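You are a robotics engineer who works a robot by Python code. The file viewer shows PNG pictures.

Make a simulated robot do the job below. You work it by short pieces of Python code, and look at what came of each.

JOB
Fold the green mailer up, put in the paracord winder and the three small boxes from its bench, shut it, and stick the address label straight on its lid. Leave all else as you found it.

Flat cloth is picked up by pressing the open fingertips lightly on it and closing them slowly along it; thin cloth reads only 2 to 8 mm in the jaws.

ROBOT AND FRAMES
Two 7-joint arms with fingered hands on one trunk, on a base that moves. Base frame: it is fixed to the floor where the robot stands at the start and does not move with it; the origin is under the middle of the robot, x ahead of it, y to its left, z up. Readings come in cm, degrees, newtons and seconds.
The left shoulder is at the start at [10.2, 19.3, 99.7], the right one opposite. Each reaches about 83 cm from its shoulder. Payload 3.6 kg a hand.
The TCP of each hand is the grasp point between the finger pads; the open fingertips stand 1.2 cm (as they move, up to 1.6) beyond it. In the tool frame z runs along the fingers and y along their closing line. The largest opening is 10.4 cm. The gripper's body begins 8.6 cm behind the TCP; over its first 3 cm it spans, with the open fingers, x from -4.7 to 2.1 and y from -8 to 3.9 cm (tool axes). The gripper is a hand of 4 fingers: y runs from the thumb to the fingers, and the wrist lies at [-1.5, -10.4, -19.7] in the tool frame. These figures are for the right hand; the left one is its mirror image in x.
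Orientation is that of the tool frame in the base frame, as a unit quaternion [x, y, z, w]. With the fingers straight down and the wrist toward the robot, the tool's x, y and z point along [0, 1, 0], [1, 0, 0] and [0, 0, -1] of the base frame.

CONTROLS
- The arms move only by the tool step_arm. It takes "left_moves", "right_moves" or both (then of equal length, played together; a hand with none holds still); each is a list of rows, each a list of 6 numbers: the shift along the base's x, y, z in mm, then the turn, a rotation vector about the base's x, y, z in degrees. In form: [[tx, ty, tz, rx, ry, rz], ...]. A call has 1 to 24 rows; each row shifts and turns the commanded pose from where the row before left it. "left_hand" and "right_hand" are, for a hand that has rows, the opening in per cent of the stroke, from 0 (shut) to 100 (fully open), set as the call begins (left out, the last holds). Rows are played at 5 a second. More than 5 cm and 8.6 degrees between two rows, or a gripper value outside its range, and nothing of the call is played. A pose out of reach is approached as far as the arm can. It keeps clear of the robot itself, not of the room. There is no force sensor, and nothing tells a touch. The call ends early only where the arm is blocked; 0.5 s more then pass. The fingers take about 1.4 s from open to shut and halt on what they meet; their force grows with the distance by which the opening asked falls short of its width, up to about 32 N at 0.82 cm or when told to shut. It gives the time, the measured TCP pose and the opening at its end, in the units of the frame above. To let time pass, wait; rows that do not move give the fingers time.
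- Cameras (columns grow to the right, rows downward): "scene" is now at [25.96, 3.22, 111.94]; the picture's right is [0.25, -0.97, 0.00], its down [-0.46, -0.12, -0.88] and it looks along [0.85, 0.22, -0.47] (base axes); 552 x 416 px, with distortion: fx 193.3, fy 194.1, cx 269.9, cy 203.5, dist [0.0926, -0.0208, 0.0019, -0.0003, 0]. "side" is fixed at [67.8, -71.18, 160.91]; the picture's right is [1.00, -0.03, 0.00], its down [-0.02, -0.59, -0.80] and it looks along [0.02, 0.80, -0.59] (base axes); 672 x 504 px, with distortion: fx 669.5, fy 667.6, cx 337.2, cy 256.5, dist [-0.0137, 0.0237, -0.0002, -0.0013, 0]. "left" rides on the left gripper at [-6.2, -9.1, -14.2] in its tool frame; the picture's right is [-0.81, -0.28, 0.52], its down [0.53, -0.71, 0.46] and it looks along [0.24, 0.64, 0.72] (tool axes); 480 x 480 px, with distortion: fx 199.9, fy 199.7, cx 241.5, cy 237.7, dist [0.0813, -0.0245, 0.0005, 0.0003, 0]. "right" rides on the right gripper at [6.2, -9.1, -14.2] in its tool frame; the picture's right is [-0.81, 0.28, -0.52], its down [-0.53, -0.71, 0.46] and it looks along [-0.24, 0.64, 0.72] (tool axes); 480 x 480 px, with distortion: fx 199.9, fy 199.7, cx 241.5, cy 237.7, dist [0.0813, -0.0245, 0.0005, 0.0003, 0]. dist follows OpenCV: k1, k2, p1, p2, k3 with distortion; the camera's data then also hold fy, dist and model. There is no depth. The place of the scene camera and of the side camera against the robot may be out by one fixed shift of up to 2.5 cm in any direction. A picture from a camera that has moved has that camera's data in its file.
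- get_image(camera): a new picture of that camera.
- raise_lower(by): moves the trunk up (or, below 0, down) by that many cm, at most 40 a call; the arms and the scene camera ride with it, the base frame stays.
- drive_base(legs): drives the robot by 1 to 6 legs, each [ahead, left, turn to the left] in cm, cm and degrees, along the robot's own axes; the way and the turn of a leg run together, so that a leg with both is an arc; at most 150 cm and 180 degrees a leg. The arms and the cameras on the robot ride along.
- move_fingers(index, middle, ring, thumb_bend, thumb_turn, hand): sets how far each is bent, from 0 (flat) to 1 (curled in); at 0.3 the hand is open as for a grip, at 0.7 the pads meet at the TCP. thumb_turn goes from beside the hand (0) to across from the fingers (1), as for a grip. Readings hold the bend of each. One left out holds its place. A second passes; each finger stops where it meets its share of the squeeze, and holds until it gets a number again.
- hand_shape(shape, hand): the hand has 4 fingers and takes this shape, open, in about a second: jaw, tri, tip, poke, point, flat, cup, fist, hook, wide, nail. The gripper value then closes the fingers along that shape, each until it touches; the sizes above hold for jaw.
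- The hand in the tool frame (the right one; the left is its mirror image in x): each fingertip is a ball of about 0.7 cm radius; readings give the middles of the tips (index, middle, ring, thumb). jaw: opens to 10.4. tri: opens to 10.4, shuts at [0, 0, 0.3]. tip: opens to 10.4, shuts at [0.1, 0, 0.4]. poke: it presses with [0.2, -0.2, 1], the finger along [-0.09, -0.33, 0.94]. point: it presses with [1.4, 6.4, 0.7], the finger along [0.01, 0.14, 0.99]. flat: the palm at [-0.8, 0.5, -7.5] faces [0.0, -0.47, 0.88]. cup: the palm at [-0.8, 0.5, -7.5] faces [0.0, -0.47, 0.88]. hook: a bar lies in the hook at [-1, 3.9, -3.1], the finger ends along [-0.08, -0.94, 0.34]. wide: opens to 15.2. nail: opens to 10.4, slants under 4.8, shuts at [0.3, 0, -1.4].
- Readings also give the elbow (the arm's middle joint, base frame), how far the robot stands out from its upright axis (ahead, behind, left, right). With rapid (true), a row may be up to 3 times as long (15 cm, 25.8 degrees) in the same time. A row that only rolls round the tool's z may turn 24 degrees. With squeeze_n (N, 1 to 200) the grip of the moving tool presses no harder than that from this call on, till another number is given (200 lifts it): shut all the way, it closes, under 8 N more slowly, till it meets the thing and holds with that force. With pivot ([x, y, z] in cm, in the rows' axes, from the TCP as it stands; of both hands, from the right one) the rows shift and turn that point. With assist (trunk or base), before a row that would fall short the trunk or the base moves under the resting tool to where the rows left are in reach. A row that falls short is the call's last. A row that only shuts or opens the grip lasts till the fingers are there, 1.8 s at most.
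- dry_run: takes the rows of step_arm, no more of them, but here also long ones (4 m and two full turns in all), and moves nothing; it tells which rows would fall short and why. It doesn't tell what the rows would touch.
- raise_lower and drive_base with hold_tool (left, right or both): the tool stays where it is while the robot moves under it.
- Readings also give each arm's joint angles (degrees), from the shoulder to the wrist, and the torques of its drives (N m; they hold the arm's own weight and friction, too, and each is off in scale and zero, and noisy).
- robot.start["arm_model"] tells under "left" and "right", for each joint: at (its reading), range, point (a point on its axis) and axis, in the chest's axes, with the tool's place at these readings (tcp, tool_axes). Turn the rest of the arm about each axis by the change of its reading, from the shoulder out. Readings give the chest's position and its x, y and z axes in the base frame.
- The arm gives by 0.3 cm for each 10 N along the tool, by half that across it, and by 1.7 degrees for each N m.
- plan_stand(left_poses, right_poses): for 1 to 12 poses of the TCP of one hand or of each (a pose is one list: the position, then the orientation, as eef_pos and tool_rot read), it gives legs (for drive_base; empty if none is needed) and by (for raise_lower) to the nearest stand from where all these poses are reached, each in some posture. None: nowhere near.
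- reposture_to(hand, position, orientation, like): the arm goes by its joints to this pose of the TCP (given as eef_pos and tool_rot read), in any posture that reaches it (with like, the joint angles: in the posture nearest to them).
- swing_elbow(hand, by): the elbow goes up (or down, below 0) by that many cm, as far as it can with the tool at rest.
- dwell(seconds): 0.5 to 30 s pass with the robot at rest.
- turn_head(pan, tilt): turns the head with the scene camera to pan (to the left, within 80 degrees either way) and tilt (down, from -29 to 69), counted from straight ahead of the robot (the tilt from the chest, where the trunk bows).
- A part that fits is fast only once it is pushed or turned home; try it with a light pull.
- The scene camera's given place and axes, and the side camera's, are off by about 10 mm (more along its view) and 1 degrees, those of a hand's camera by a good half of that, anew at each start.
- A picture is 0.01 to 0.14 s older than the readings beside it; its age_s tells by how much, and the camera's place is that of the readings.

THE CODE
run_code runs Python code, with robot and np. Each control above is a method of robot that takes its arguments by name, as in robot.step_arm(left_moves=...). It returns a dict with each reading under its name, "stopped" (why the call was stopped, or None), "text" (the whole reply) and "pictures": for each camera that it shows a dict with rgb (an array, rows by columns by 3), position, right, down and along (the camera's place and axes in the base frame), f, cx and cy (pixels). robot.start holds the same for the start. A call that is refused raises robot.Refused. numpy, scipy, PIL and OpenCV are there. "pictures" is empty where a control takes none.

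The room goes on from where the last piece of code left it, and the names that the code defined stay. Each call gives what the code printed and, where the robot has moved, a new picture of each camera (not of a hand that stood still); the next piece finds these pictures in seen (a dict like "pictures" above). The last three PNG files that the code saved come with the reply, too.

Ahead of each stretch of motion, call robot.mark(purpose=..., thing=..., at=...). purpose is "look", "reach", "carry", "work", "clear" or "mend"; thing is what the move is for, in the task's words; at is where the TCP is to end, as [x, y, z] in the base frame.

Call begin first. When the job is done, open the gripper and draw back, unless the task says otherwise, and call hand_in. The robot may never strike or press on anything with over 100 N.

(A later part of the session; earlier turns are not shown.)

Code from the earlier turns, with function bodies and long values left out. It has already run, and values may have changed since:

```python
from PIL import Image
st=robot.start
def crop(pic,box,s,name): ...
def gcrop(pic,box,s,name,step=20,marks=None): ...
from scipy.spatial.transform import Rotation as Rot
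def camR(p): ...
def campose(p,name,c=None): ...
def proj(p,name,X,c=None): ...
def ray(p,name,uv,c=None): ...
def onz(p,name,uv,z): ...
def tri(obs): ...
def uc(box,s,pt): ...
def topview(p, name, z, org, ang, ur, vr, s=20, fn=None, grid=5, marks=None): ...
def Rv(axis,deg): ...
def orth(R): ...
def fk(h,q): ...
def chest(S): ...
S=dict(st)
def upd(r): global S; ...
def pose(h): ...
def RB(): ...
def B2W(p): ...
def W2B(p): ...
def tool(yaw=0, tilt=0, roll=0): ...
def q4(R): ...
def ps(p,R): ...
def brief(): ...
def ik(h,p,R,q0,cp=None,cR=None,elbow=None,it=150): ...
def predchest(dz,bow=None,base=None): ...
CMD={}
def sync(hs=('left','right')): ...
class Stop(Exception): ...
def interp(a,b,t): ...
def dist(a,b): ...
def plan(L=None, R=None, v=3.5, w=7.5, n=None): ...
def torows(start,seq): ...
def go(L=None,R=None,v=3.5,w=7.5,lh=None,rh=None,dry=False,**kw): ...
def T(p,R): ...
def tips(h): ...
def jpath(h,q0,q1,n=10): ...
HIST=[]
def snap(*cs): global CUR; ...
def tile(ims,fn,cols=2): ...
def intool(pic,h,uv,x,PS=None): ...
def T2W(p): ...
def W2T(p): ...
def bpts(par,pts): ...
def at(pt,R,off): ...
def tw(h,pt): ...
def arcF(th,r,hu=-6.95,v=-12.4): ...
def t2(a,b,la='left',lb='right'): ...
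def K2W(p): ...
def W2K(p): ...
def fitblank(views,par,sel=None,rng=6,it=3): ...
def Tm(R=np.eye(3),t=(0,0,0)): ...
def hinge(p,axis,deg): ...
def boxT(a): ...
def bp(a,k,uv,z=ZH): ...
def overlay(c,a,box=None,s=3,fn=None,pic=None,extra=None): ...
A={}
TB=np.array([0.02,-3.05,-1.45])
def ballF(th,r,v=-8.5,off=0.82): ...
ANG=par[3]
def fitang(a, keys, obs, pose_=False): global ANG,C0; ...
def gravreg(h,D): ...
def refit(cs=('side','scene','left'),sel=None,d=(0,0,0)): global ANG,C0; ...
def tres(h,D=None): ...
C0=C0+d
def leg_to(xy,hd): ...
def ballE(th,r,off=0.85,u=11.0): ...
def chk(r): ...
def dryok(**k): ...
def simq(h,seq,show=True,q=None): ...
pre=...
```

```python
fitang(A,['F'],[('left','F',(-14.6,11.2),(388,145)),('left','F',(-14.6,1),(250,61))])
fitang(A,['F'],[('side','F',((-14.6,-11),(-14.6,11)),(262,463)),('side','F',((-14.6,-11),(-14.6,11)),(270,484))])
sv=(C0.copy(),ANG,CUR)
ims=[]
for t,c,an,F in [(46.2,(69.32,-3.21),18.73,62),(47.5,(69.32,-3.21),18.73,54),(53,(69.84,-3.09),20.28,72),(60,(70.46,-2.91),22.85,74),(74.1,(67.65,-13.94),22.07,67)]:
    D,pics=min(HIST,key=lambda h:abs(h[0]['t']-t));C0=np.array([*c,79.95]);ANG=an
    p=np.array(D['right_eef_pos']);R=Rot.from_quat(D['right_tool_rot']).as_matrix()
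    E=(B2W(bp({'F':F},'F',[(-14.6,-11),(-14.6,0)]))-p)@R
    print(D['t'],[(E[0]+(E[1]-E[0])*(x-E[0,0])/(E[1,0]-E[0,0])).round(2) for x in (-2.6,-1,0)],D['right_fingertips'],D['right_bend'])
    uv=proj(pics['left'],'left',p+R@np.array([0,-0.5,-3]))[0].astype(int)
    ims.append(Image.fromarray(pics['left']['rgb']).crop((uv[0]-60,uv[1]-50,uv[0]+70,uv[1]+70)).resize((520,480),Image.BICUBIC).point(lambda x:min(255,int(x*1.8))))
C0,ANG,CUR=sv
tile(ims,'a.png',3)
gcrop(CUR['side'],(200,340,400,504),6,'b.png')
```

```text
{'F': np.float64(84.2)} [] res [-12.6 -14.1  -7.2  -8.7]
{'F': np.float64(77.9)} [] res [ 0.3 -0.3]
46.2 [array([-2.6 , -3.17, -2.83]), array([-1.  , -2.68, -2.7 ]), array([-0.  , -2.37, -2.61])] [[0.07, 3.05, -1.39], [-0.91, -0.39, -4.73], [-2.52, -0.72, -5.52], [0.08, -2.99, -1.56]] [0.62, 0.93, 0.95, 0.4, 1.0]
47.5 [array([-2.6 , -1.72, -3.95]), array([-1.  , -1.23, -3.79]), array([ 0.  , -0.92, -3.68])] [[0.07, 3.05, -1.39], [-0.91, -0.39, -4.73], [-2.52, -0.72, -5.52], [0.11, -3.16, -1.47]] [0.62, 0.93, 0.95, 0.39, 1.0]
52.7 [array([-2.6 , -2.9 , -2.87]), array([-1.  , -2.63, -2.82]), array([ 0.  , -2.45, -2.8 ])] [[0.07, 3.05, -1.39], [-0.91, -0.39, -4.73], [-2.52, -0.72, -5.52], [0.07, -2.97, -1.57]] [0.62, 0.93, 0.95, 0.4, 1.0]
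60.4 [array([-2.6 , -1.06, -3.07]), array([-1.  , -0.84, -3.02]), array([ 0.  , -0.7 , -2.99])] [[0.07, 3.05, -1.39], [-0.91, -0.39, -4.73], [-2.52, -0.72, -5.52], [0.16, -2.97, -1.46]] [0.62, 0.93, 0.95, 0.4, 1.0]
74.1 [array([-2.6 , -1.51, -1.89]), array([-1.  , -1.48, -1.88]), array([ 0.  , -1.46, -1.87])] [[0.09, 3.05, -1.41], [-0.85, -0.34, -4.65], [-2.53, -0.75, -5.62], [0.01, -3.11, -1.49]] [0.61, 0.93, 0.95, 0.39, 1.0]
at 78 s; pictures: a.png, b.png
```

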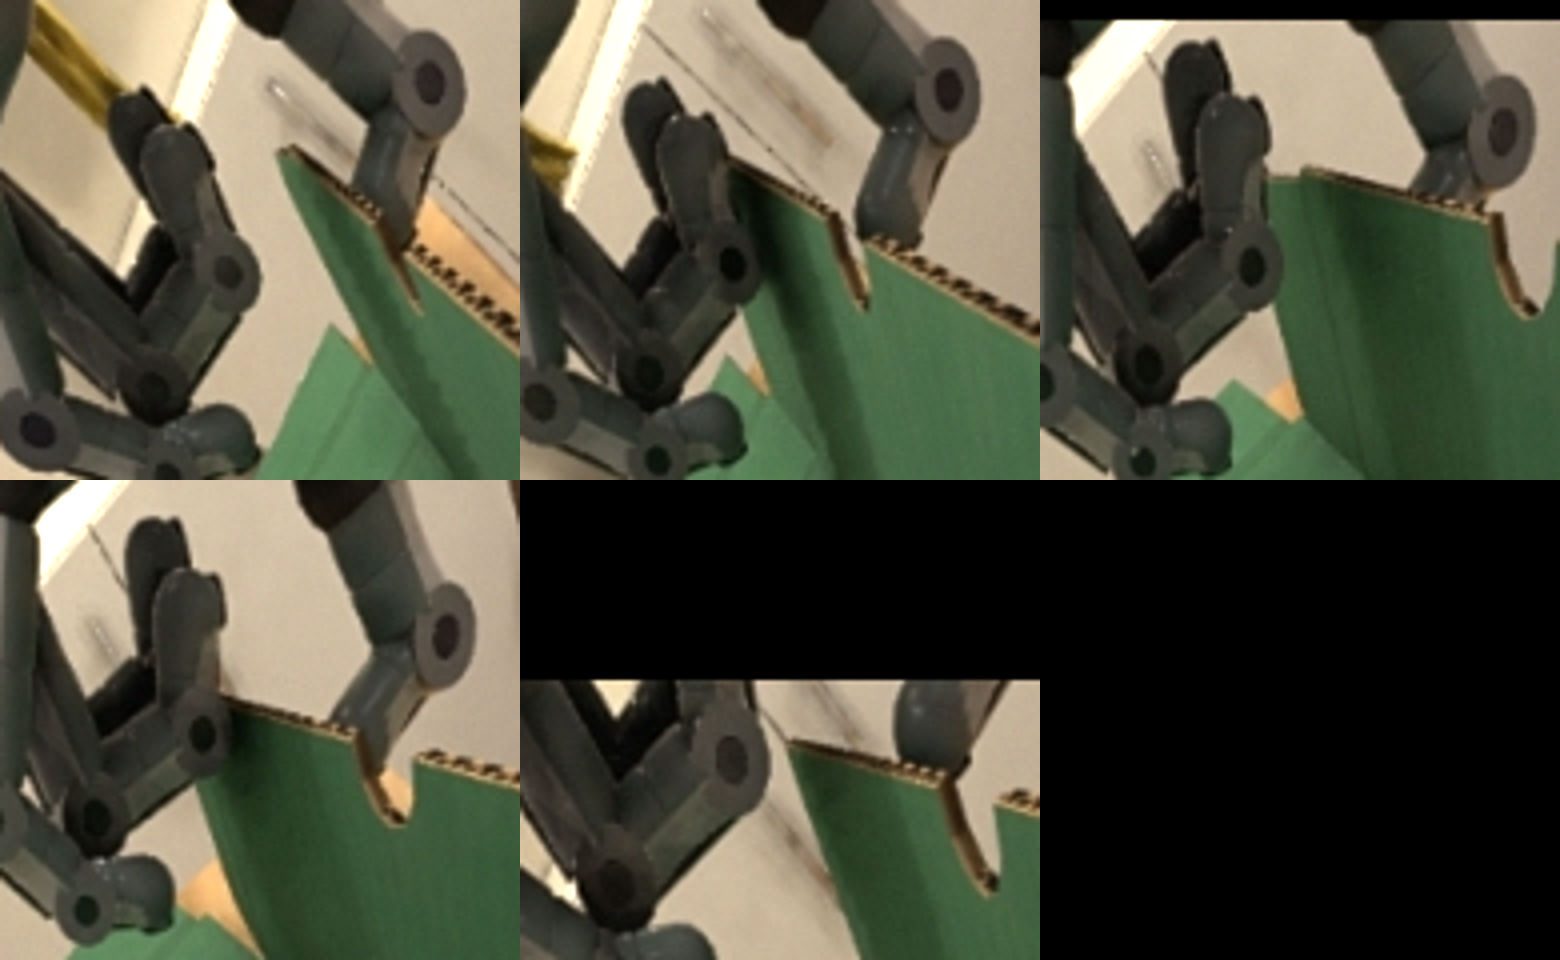

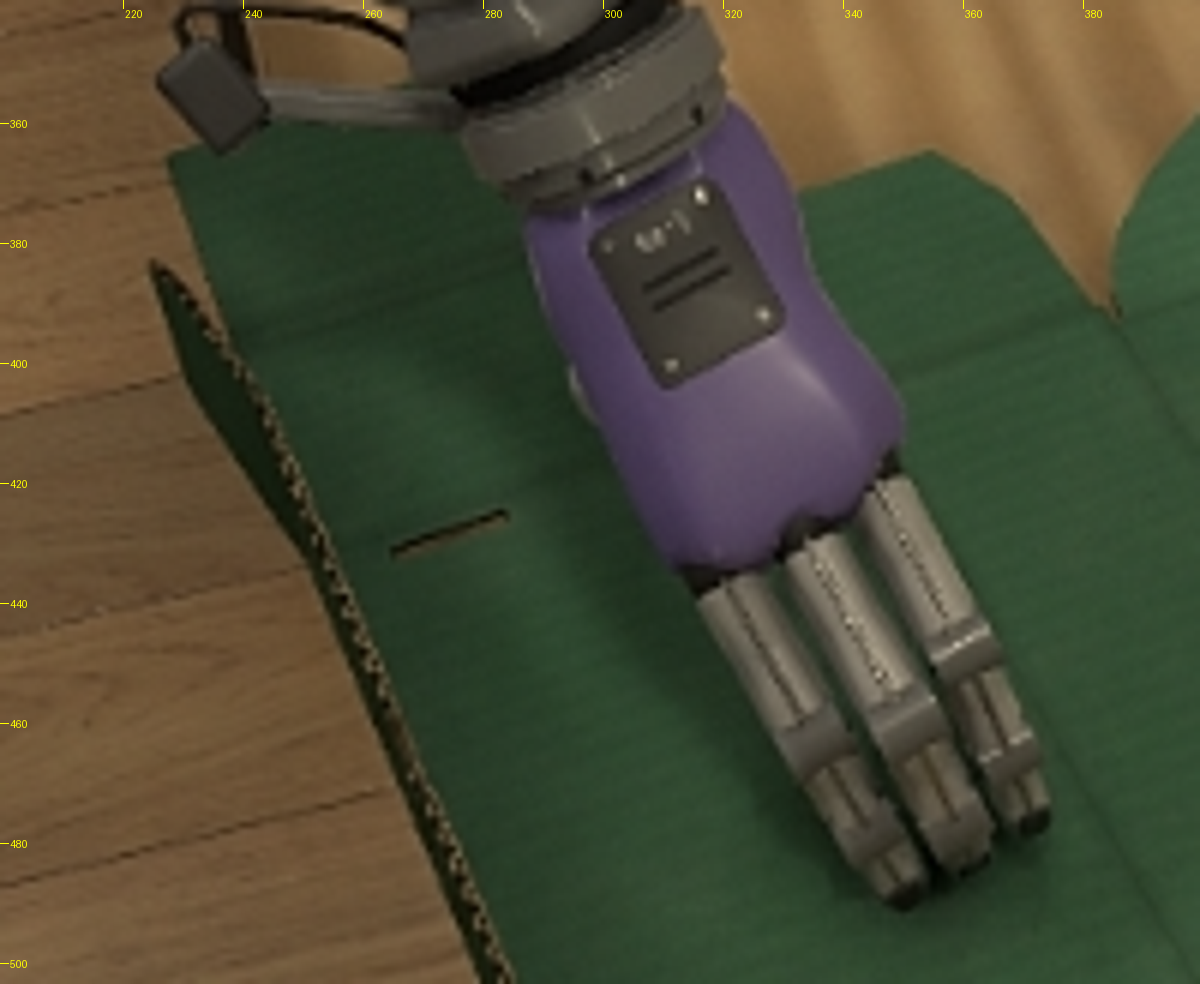

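```python
fitang(A,['F'],[('side','F',((-14.6,-11),(-14.6,11)),uc((200,340),6,(345,612))),('side','F',((-14.6,-11),(-14.6,11)),uc((200,340),6,(470,900)))])
arc=[at([11,-17.2,-1.2],tool(72,32),TB)]+[at(ballE(t,r,o),tool(72+t/22,ti),TB) for t,r,o,ti in [(8,6.05,.85,31),(25,6,.85,28),(45,5.9,.85,24),(65,5.8,.85,20),(85,5.7,.9,16),(105,5.6,1.0,13),(125,5.5,1.15,11),(145,5.5,1.2,10),(162,5.5,1.2,10),(174,5.5,1.2,10)]]
robot.mark(purpose='work',thing='green mailer back ear',at=arc[-1][0].tolist())
if dryok(R=arc):
  try:
    go(R=arc,v=[1.4]+[3]*10);brief()
  except Stop: brief()
snap();print(tips('right'),tres('right'));A['eBR']=172
overlay('right',A,None,2,'b.png');overlay('left',A,None,2,'c.png')
```

```text
{'F': np.float64(82.3)} [] res [-0.3  0.3]
dry 11 every row is in reach
right fingertips at the last pose, as now bent (base frame): [[78.8, -9.4, 82.8], [80.4, -13.0, 85.5], [82.2, -13.1, 86.3], [80.0, -15.3, 81.9]]
t 81.6 stop None robot [28.41, -30.06, 22.5] chest [32.67, -28.46, 120.17] bow 23.9
left B [ 2.85  5.13 -0.58] w 15.18 wide q [58.6, 39.0, -53.8, 105.5, 64.3, -56.5, -48.0] elbow [-20.55  37.21  18.83]
right B [11.74 -2.67  0.97] w 4.62 nail q [87.0, 31.9, -81.3, 74.5, 107.1, -43.3, -57.0] elbow [-11.38 -33.47  25.89]
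[[12.16  0.07  2.88]
 [12.39 -3.93  5.49]
 [13.94 -4.8   6.37]
 [11.14 -5.93  1.91]] [ 0.7  0.3  0.2 -0.1 -0.1  0.  -0.1]
at 82 s; pictures: scene, right, side, b.png, c.png
```

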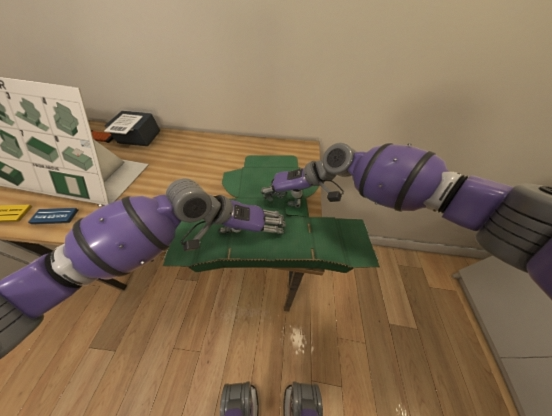

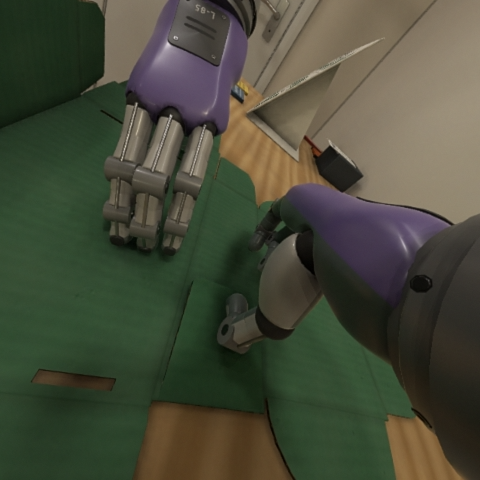

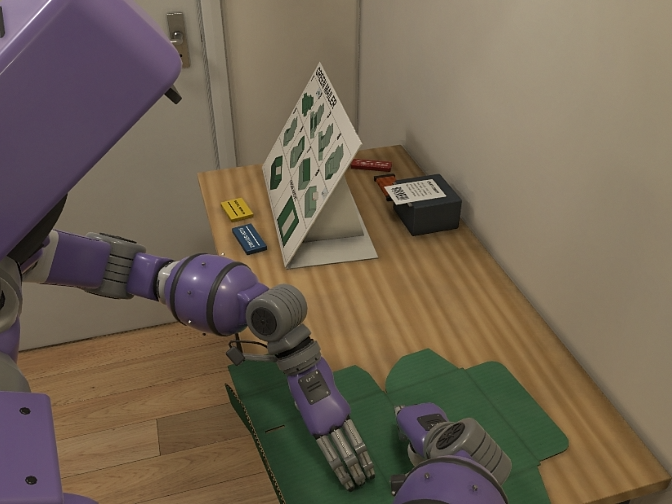

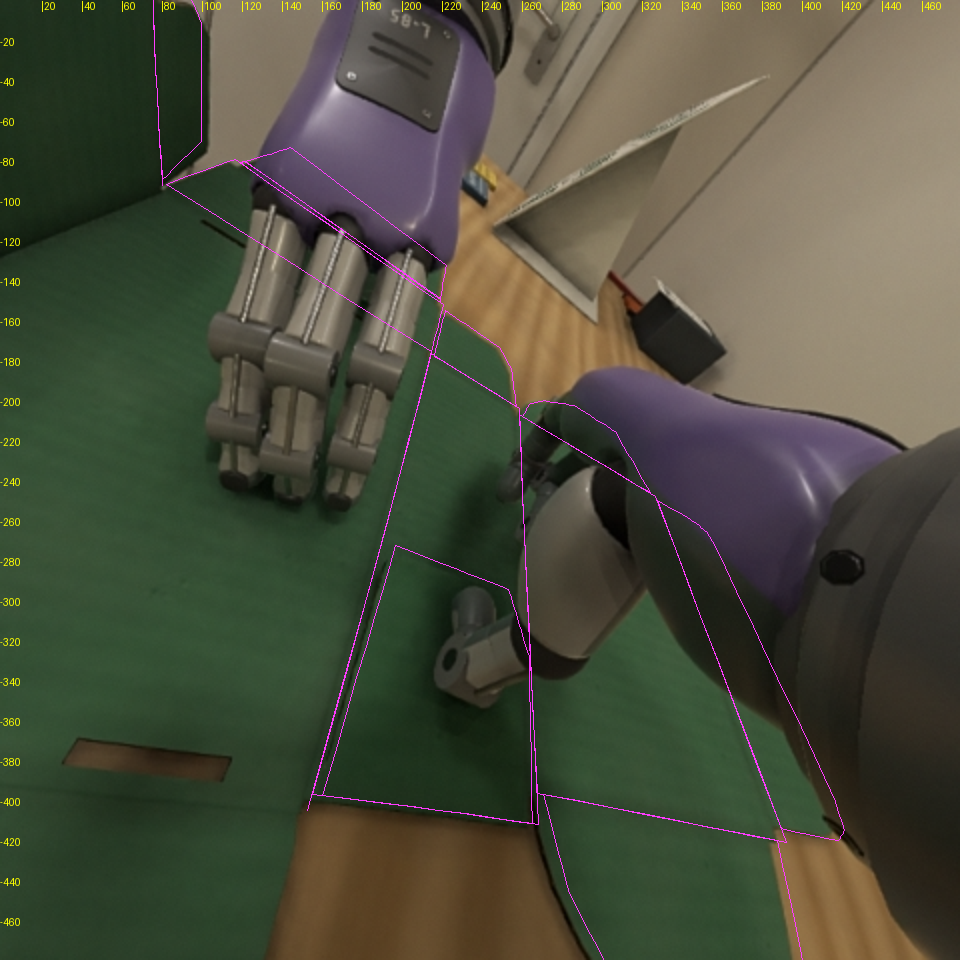

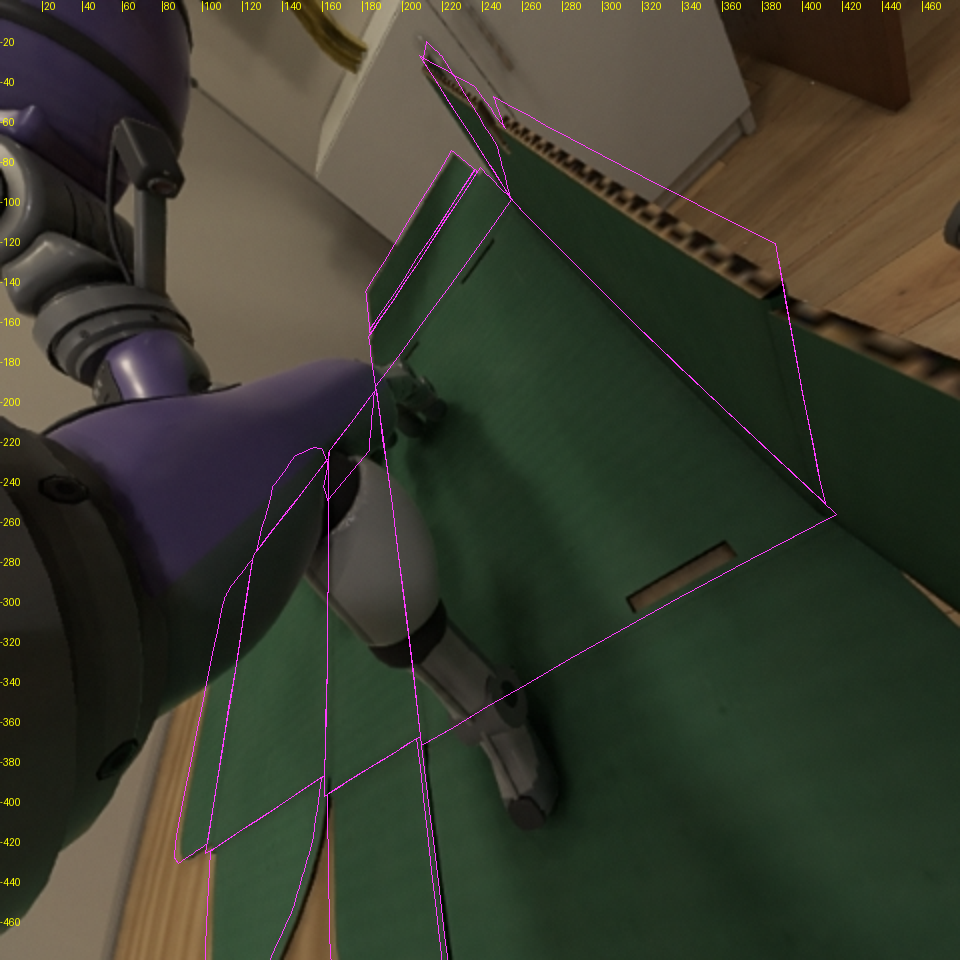

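```python
arc=[at(ballE(t,r,o),tool(80+(170-t)/12,ti),TB) for t,r,o,ti in [(160,5.7,1.2,10),(142,5.9,1.2,10),(122,6.0,1.15,9),(102,6.1,1.0,8),(86,6.1,.9,7),(76,6.1,.9,7)]]
if dryok(R=arc):
  try:
    chk(robot.dwell(seconds=1.5))
    go(R=arc);brief()
  except Stop: brief()
snap();print(tips('right'),tres('right'));A['eBR']=88
overlay('right',A,None,2,'b.png');overlay('scene',A,(200,130,400,290),6,'c.png')
```

```text
dry 6 every row is in reach
right fingertips at the last pose, as now bent (base frame): [[80.8, -16.7, 86.5], [82.9, -20.0, 89.3], [84.7, -19.8, 90.2], [82.9, -22.4, 85.8]]
t 84.9 stop None robot [28.41, -30.06, 22.5] chest [32.4, -28.54, 120.14] bow 23.8
left B [ 2.86  5.13 -0.54] w 15.09 wide q [58.5, 39.0, -53.7, 105.3, 64.6, -56.2, -48.4] elbow [-20.6   37.06  18.9 ]
right B [ 11.21 -10.34   4.75] w 4.58 nail q [90.2, 39.8, -78.2, 75.3, 113.0, -57.1, -68.0] elbow [-12.55 -37.09  28.75]
[[ 11.24  -7.49   6.52]
 [ 12.   -11.29   9.33]
 [ 13.65 -11.89  10.25]
 [ 11.05 -13.61   5.85]] [ 0.3  0.3  0.   0.2  0.  -0.2  0.1]
at 85 s; pictures: scene, right, side, b.png, c.png
```

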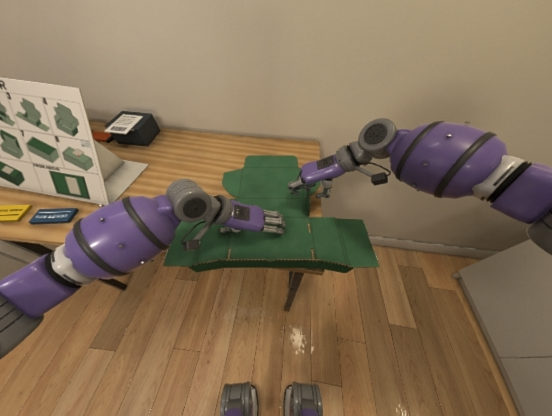

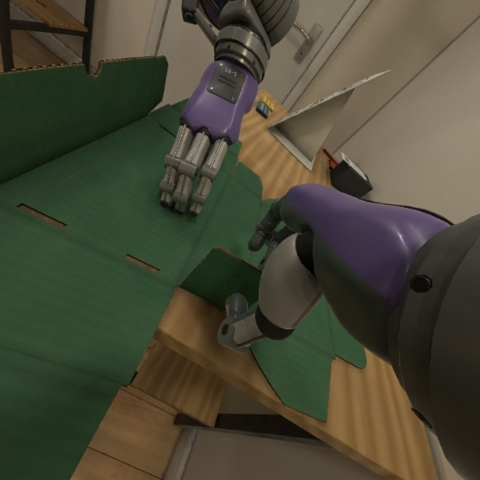

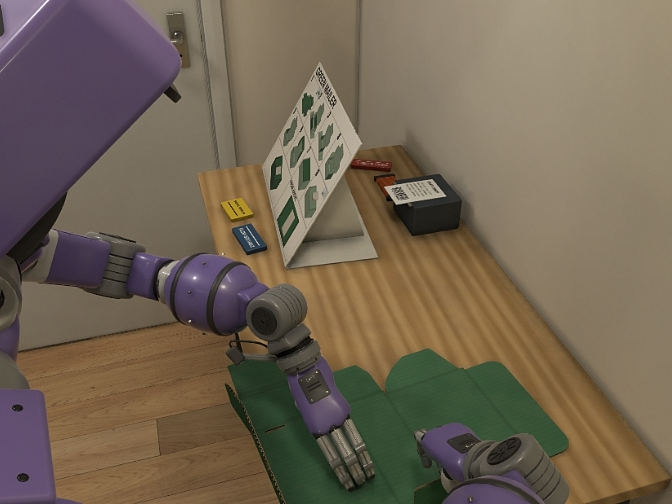

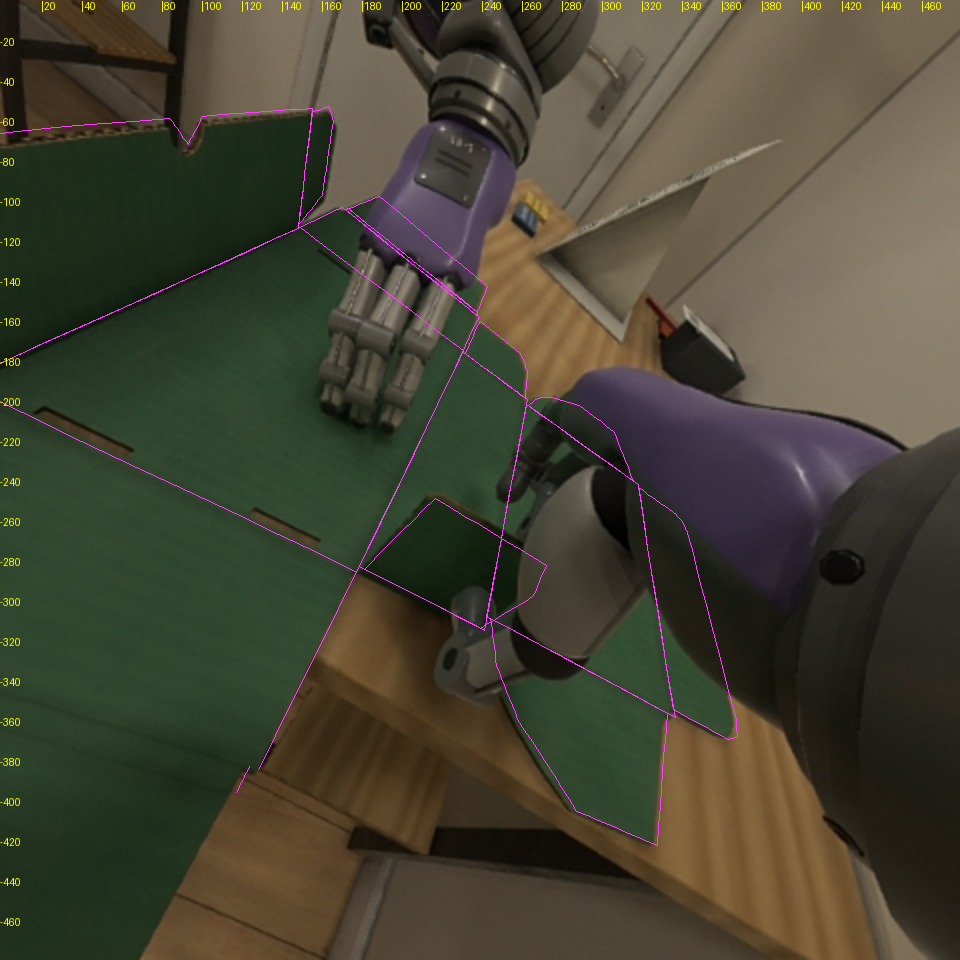

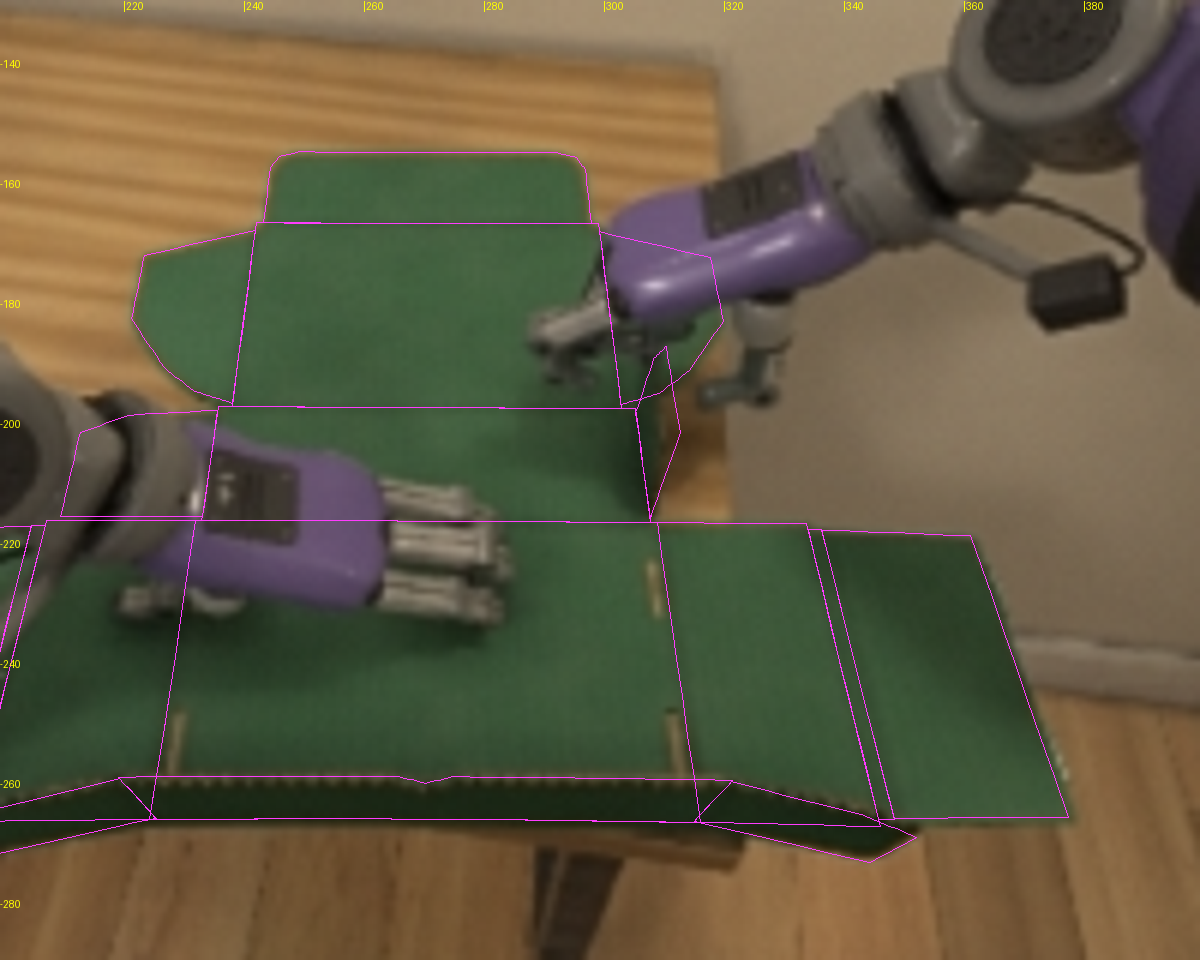

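```python
PT=np.array([0.1,0,0.35])
def earpose(th,e,sw,a=5.3,h=4.1,dz=0):
    M=boxT({'B':th,'eBR':e})['eBR'];M0=boxT({'B':0,'eBR':90})['eBR']
    R=RB()@M[:3,:3]@M0[:3,:3].T@RB().T@tool(90)@Rv([0,1,0],sw)
    pt=bp({'B':th,'eBR':e},'eBR',(7.4+h,-11.25-a))[0]+[0,0,dz]
    return at(pt,R,PT)
for sw in (57,-57): p,R=earpose(93,118,sw);print(sw,W2B(p),W2B(p+R@[-1.5,-10.4,-19.7]))
g=earpose(0,90,0)
robot.mark(purpose='reach',thing='green mailer back ear',at=g[0].tolist())
try:
    chk(robot.hand_shape(shape='tip',hand='right'))
    go(R=[interp(CMD['right'],g,t) for t in (0.5,1)],rh=20)
    go(R=[g],rh=0)
    brief()
except Stop: brief()
snap();print(tips('right'),S['right_fingertips'],tres('right'))
overlay('right',A,(120,150,400,430),3.5,'b.png')
```

```text
57 [ 2.36 -8.64  4.31] [-11.78 -13.37  20.93]
-57 [ 2.24 -8.56  3.72] [-12.39 -12.11 -12.78]
t 88.5 stop None robot [28.41, -30.06, 22.5] chest [32.42, -28.54, 120.14] bow 23.8
left B [ 2.88  5.11 -0.58] w 15.18 wide q [58.5, 39.0, -53.8, 105.3, 64.3, -56.3, -48.1] elbow [-20.64  36.93  18.72]
right B [ 11.71 -11.08   5.82] w 0.0 tip q [94.9, 37.9, -81.0, 74.6, 108.4, -61.8, -64.0] elbow [-11.4  -36.26  30.44]
[[ 11.49 -10.79   5.36]
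 [ 12.5  -11.34  10.63]
 [ 14.24 -11.85  11.44]
 [ 11.73 -11.98   5.51]] [[0.22, 0.29, 0.46], [-0.79, -0.25, -4.81], [-2.53, -0.75, -5.62], [-0.02, -0.9, 0.31]] [0.4 0.1 0.6 0.1 0.1 0.1 0. ]
at 89 s; pictures: scene, right, side, b.png
```

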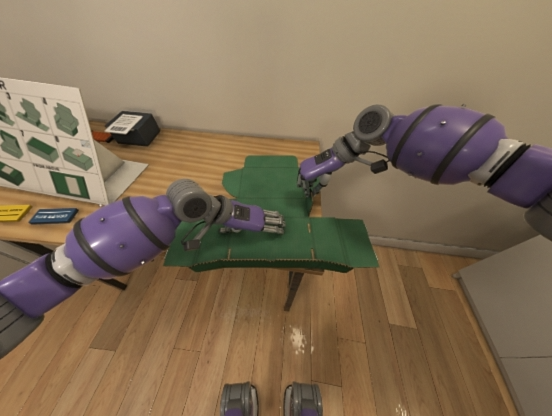

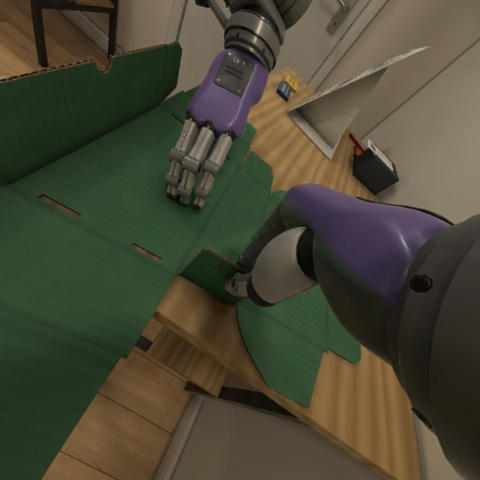

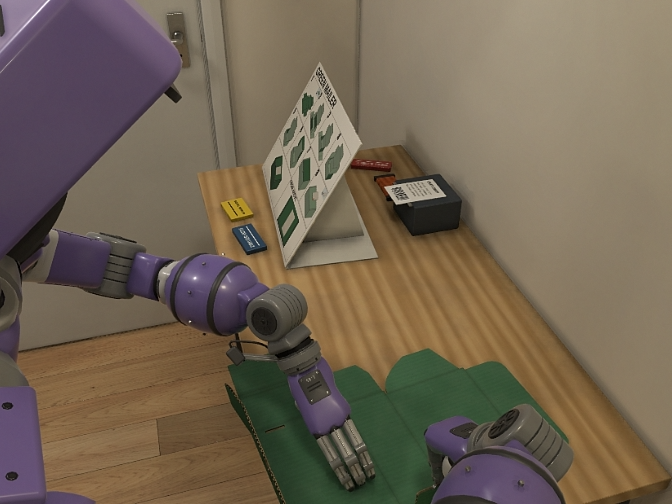

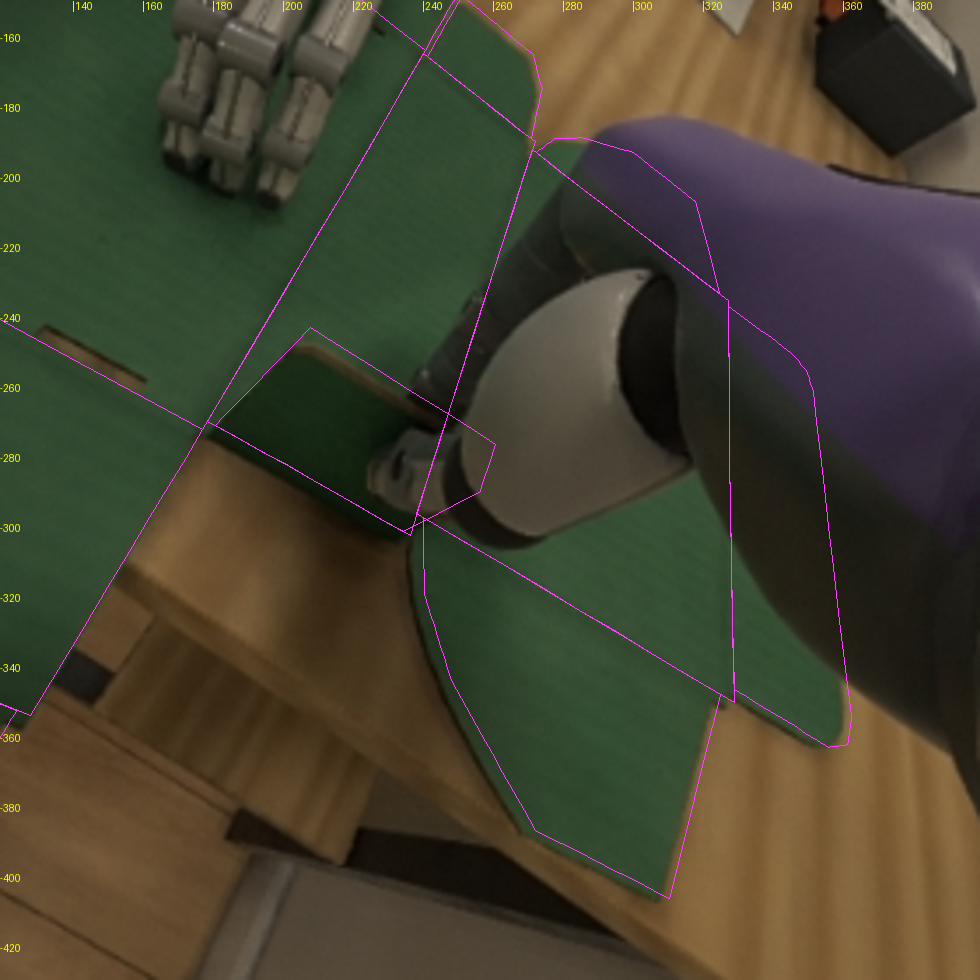

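```python
arc=[earpose(th,e,sw,dz=dz) for th,e,sw,dz in [(4,90,2,-.05),(12,90,7,-.1),(22,90,13,-.1),(33,90,20,-.15),(44,92,27,-.15),(55,96,34,-.15),(66,102,41,-.15),(76,108,47,-.15),(85,113,52,-.15),(91,117,56,-.2),(93,118,57,-.35)]]
robot.mark(purpose='work',thing='green mailer back wall',at=arc[-1][0].tolist())
if dryok(R=arc):
  try:
    go(R=arc);brief()
  except Stop: brief()
snap();print(tips('right'),S['right_fingertips'],tres('right'),W2B(CMD['right'][0]));A.update(B=92,eBR=118)
overlay('right',A,None,2,'b.png');overlay('left',A,None,2,'a.png');overlay('scene',A,(160,80,420,300),5,'c.png')
```

```text
dry 11 every row is in reach
right fingertips at the last pose, as now bent (base frame): [[73.2, -20.7, 83.5], [70.8, -21.2, 88.4], [71.7, -21.7, 90.1], [73.2, -21.8, 83.6]]
t 91.4 stop None robot [28.41, -30.07, 22.5] chest [32.52, -28.53, 120.2] bow 23.8
left B [ 2.54  5.21 -0.43] w 15.09 wide q [58.7, 39.0, -53.9, 105.2, 64.9, -56.5, -49.1] elbow [-20.7   37.02  18.68]
right B [ 2.34 -8.46  4.97] w 0.0 tip q [72.2, 48.9, -82.6, 129.9, 4.3, -62.4, 19.2] elbow [-19.26 -41.14  23.97]
[[ 2.94 -7.83  4.55]
 [-0.39 -7.44 10.03]
 [ 0.33 -8.11 11.78]
 [ 2.56 -8.88  5.28]] [[0.09, 0.82, 0.5], [-0.73, -0.2, -5.79], [-2.55, -0.38, -6.62], [-0.51, -0.25, -0.02]] [-6.8  1.  -5.3 -3.8  2.1 -0.5  0.3] [ 2.36 -8.64  3.96]
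at 91 s; pictures: scene, right, side, b.png, a.png, c.png
```

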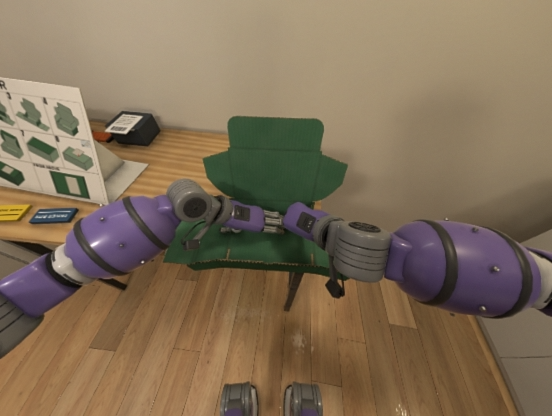

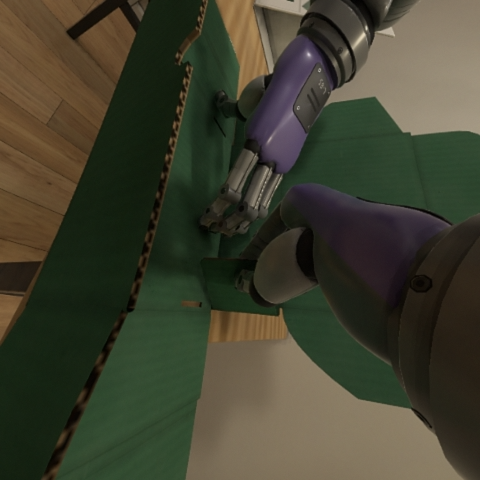

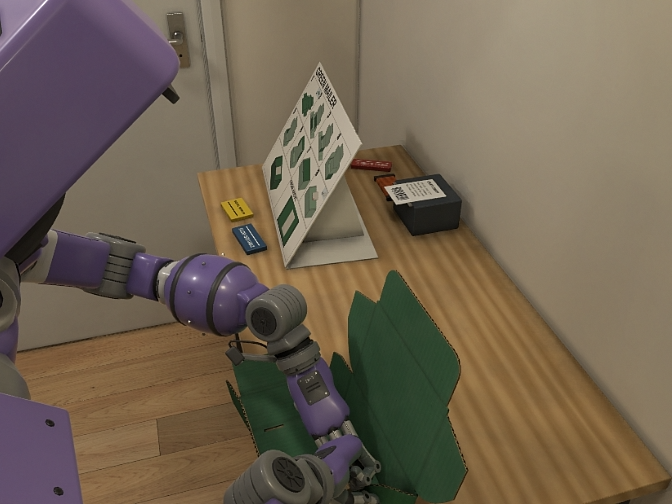

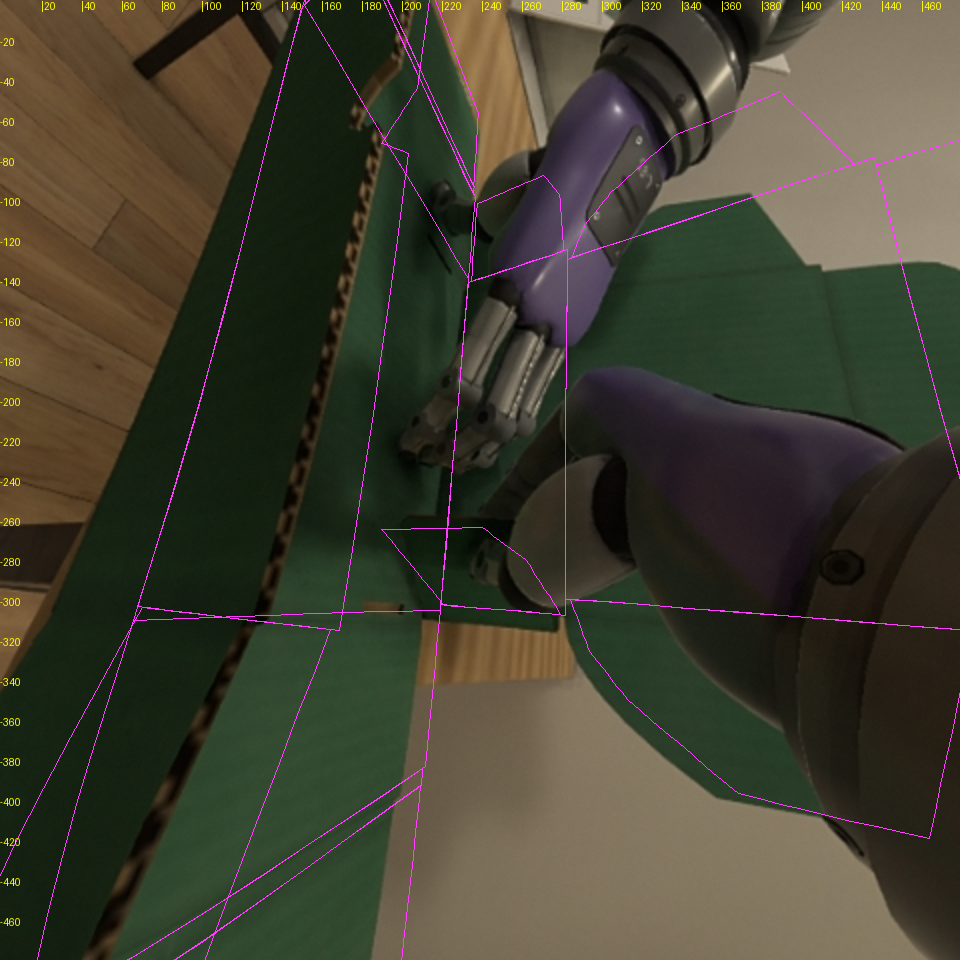

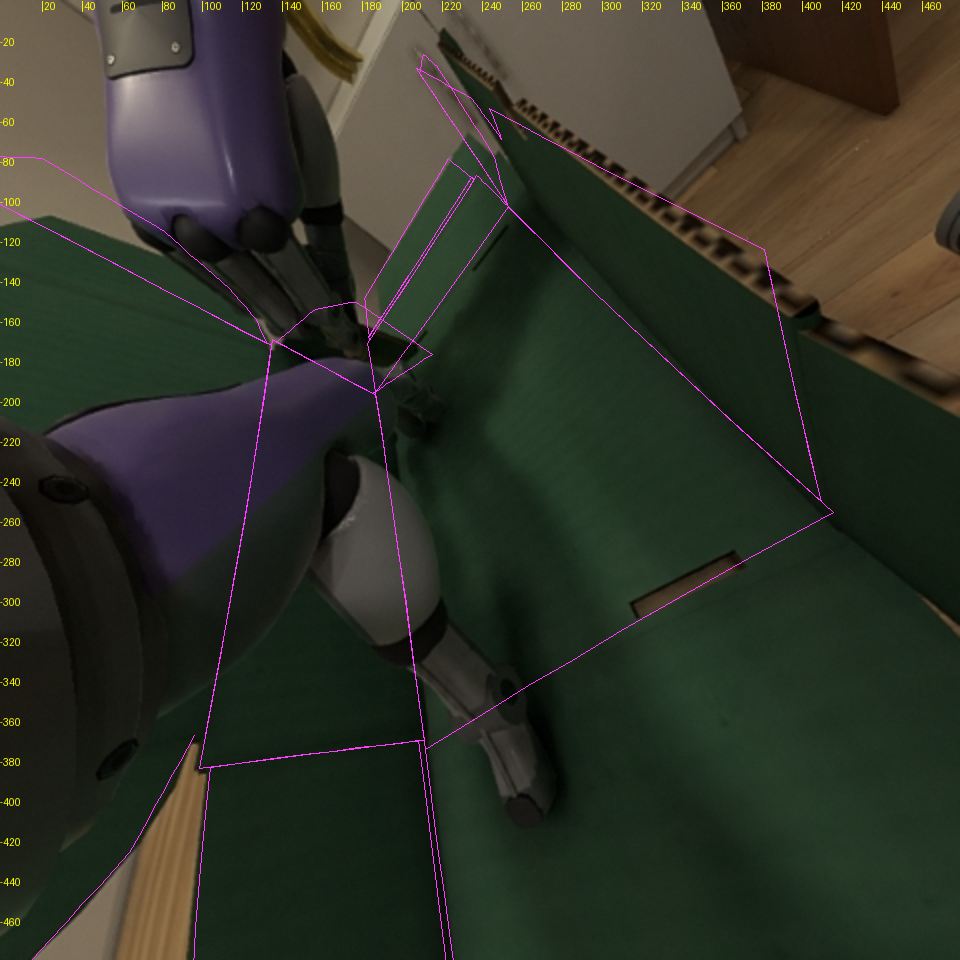

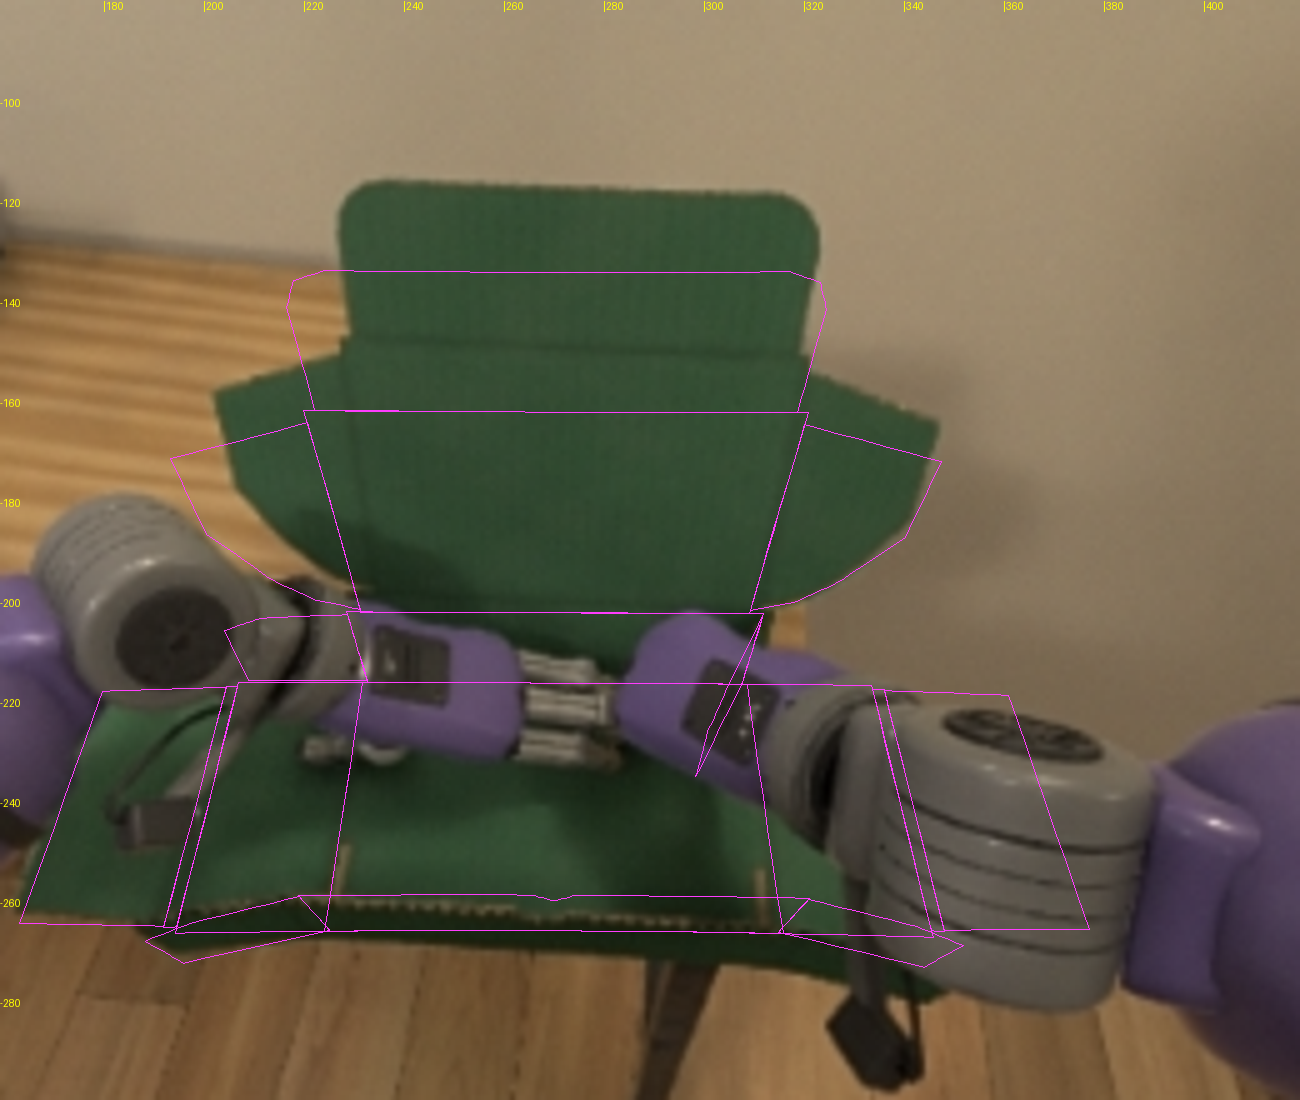

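```python
b=(160,80)
obs=[('scene','wL',(26.1,16.8),uc(b,5,(213,391))),('scene','wR',(26.1,-16.8),uc(b,5,(938,421))),('scene','lid',(29,10.45),uc(b,5,(340,340))),('scene','lid',(29,-10.45),uc(b,5,(808,356))),
('side','wL',(26.1,16.8),(355,291)),('right','eBR',(14.4,-11.2),(278,315)),('right','eBR',(7.65,-11.2),(211,308)),('right','eBR',(7.65,-18.2),(201,258)),
('left','B',(14.65,11.2),(101,385)),('left','base',(-3.85,10.9),(341,291)),('right','F',(-14.6,-11.2),(131,310)),('left','F',(-14.6,11.2),(404,154)),('side','base',(-3.85,10.9),(274,428)),('side','iL',(-6.8,26.55),(228,366))]
fitang(A,['B','lid','eBR','F'],obs,True)
def force(h,D=None):
    D=D or S;G,J=gravreg(h,D);r=np.array(D[h+'_joint torques'])-G@[22,10,8,0.5]
    r=r-({'right':np.array([0.2,0.5,0.5,0.2,-0.1,-0.1,0]),'left':np.array([2.2,0.7,-0.2,0,-0.2,0.2,-0.1])}[h])
    w=1/np.array([0.7,0.6,0.5,0.4,0.2,0.2,0.15])
    F=np.linalg.lstsq(J*w[:,None],r*w,rcond=None)[0]
    return (F@RB()).round(1)  # force the hand exerts, box frame
print(force('right'),force('left'))
overlay('right',A,None,2,'b.png');overlay('side',A,(200,250,500,504),4,'a.png')
```

```text
{'B': np.float64(73.4), 'lid': np.float64(6.3), 'eBR': np.float64(122.0), 'F': np.float64(84.5)} [ 66.77 -14.29  18.  ] res [  0.9   0.2   0.8   1.6   0.7   0.4   0.9   1.8   1.4  -1.7   0.2  -1.8   2.4  -1.    1.2   0.5  -6.9  -3.4  -0.2  -1.9   3.3 -16.7  -8.7 -13.4  -0.7  -1.1
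   3.9  -4.4]
[  2.1   2.4 -18.9] [  2.5   0.9 -13.8]
at 91 s; pictures: b.png, a.png
```

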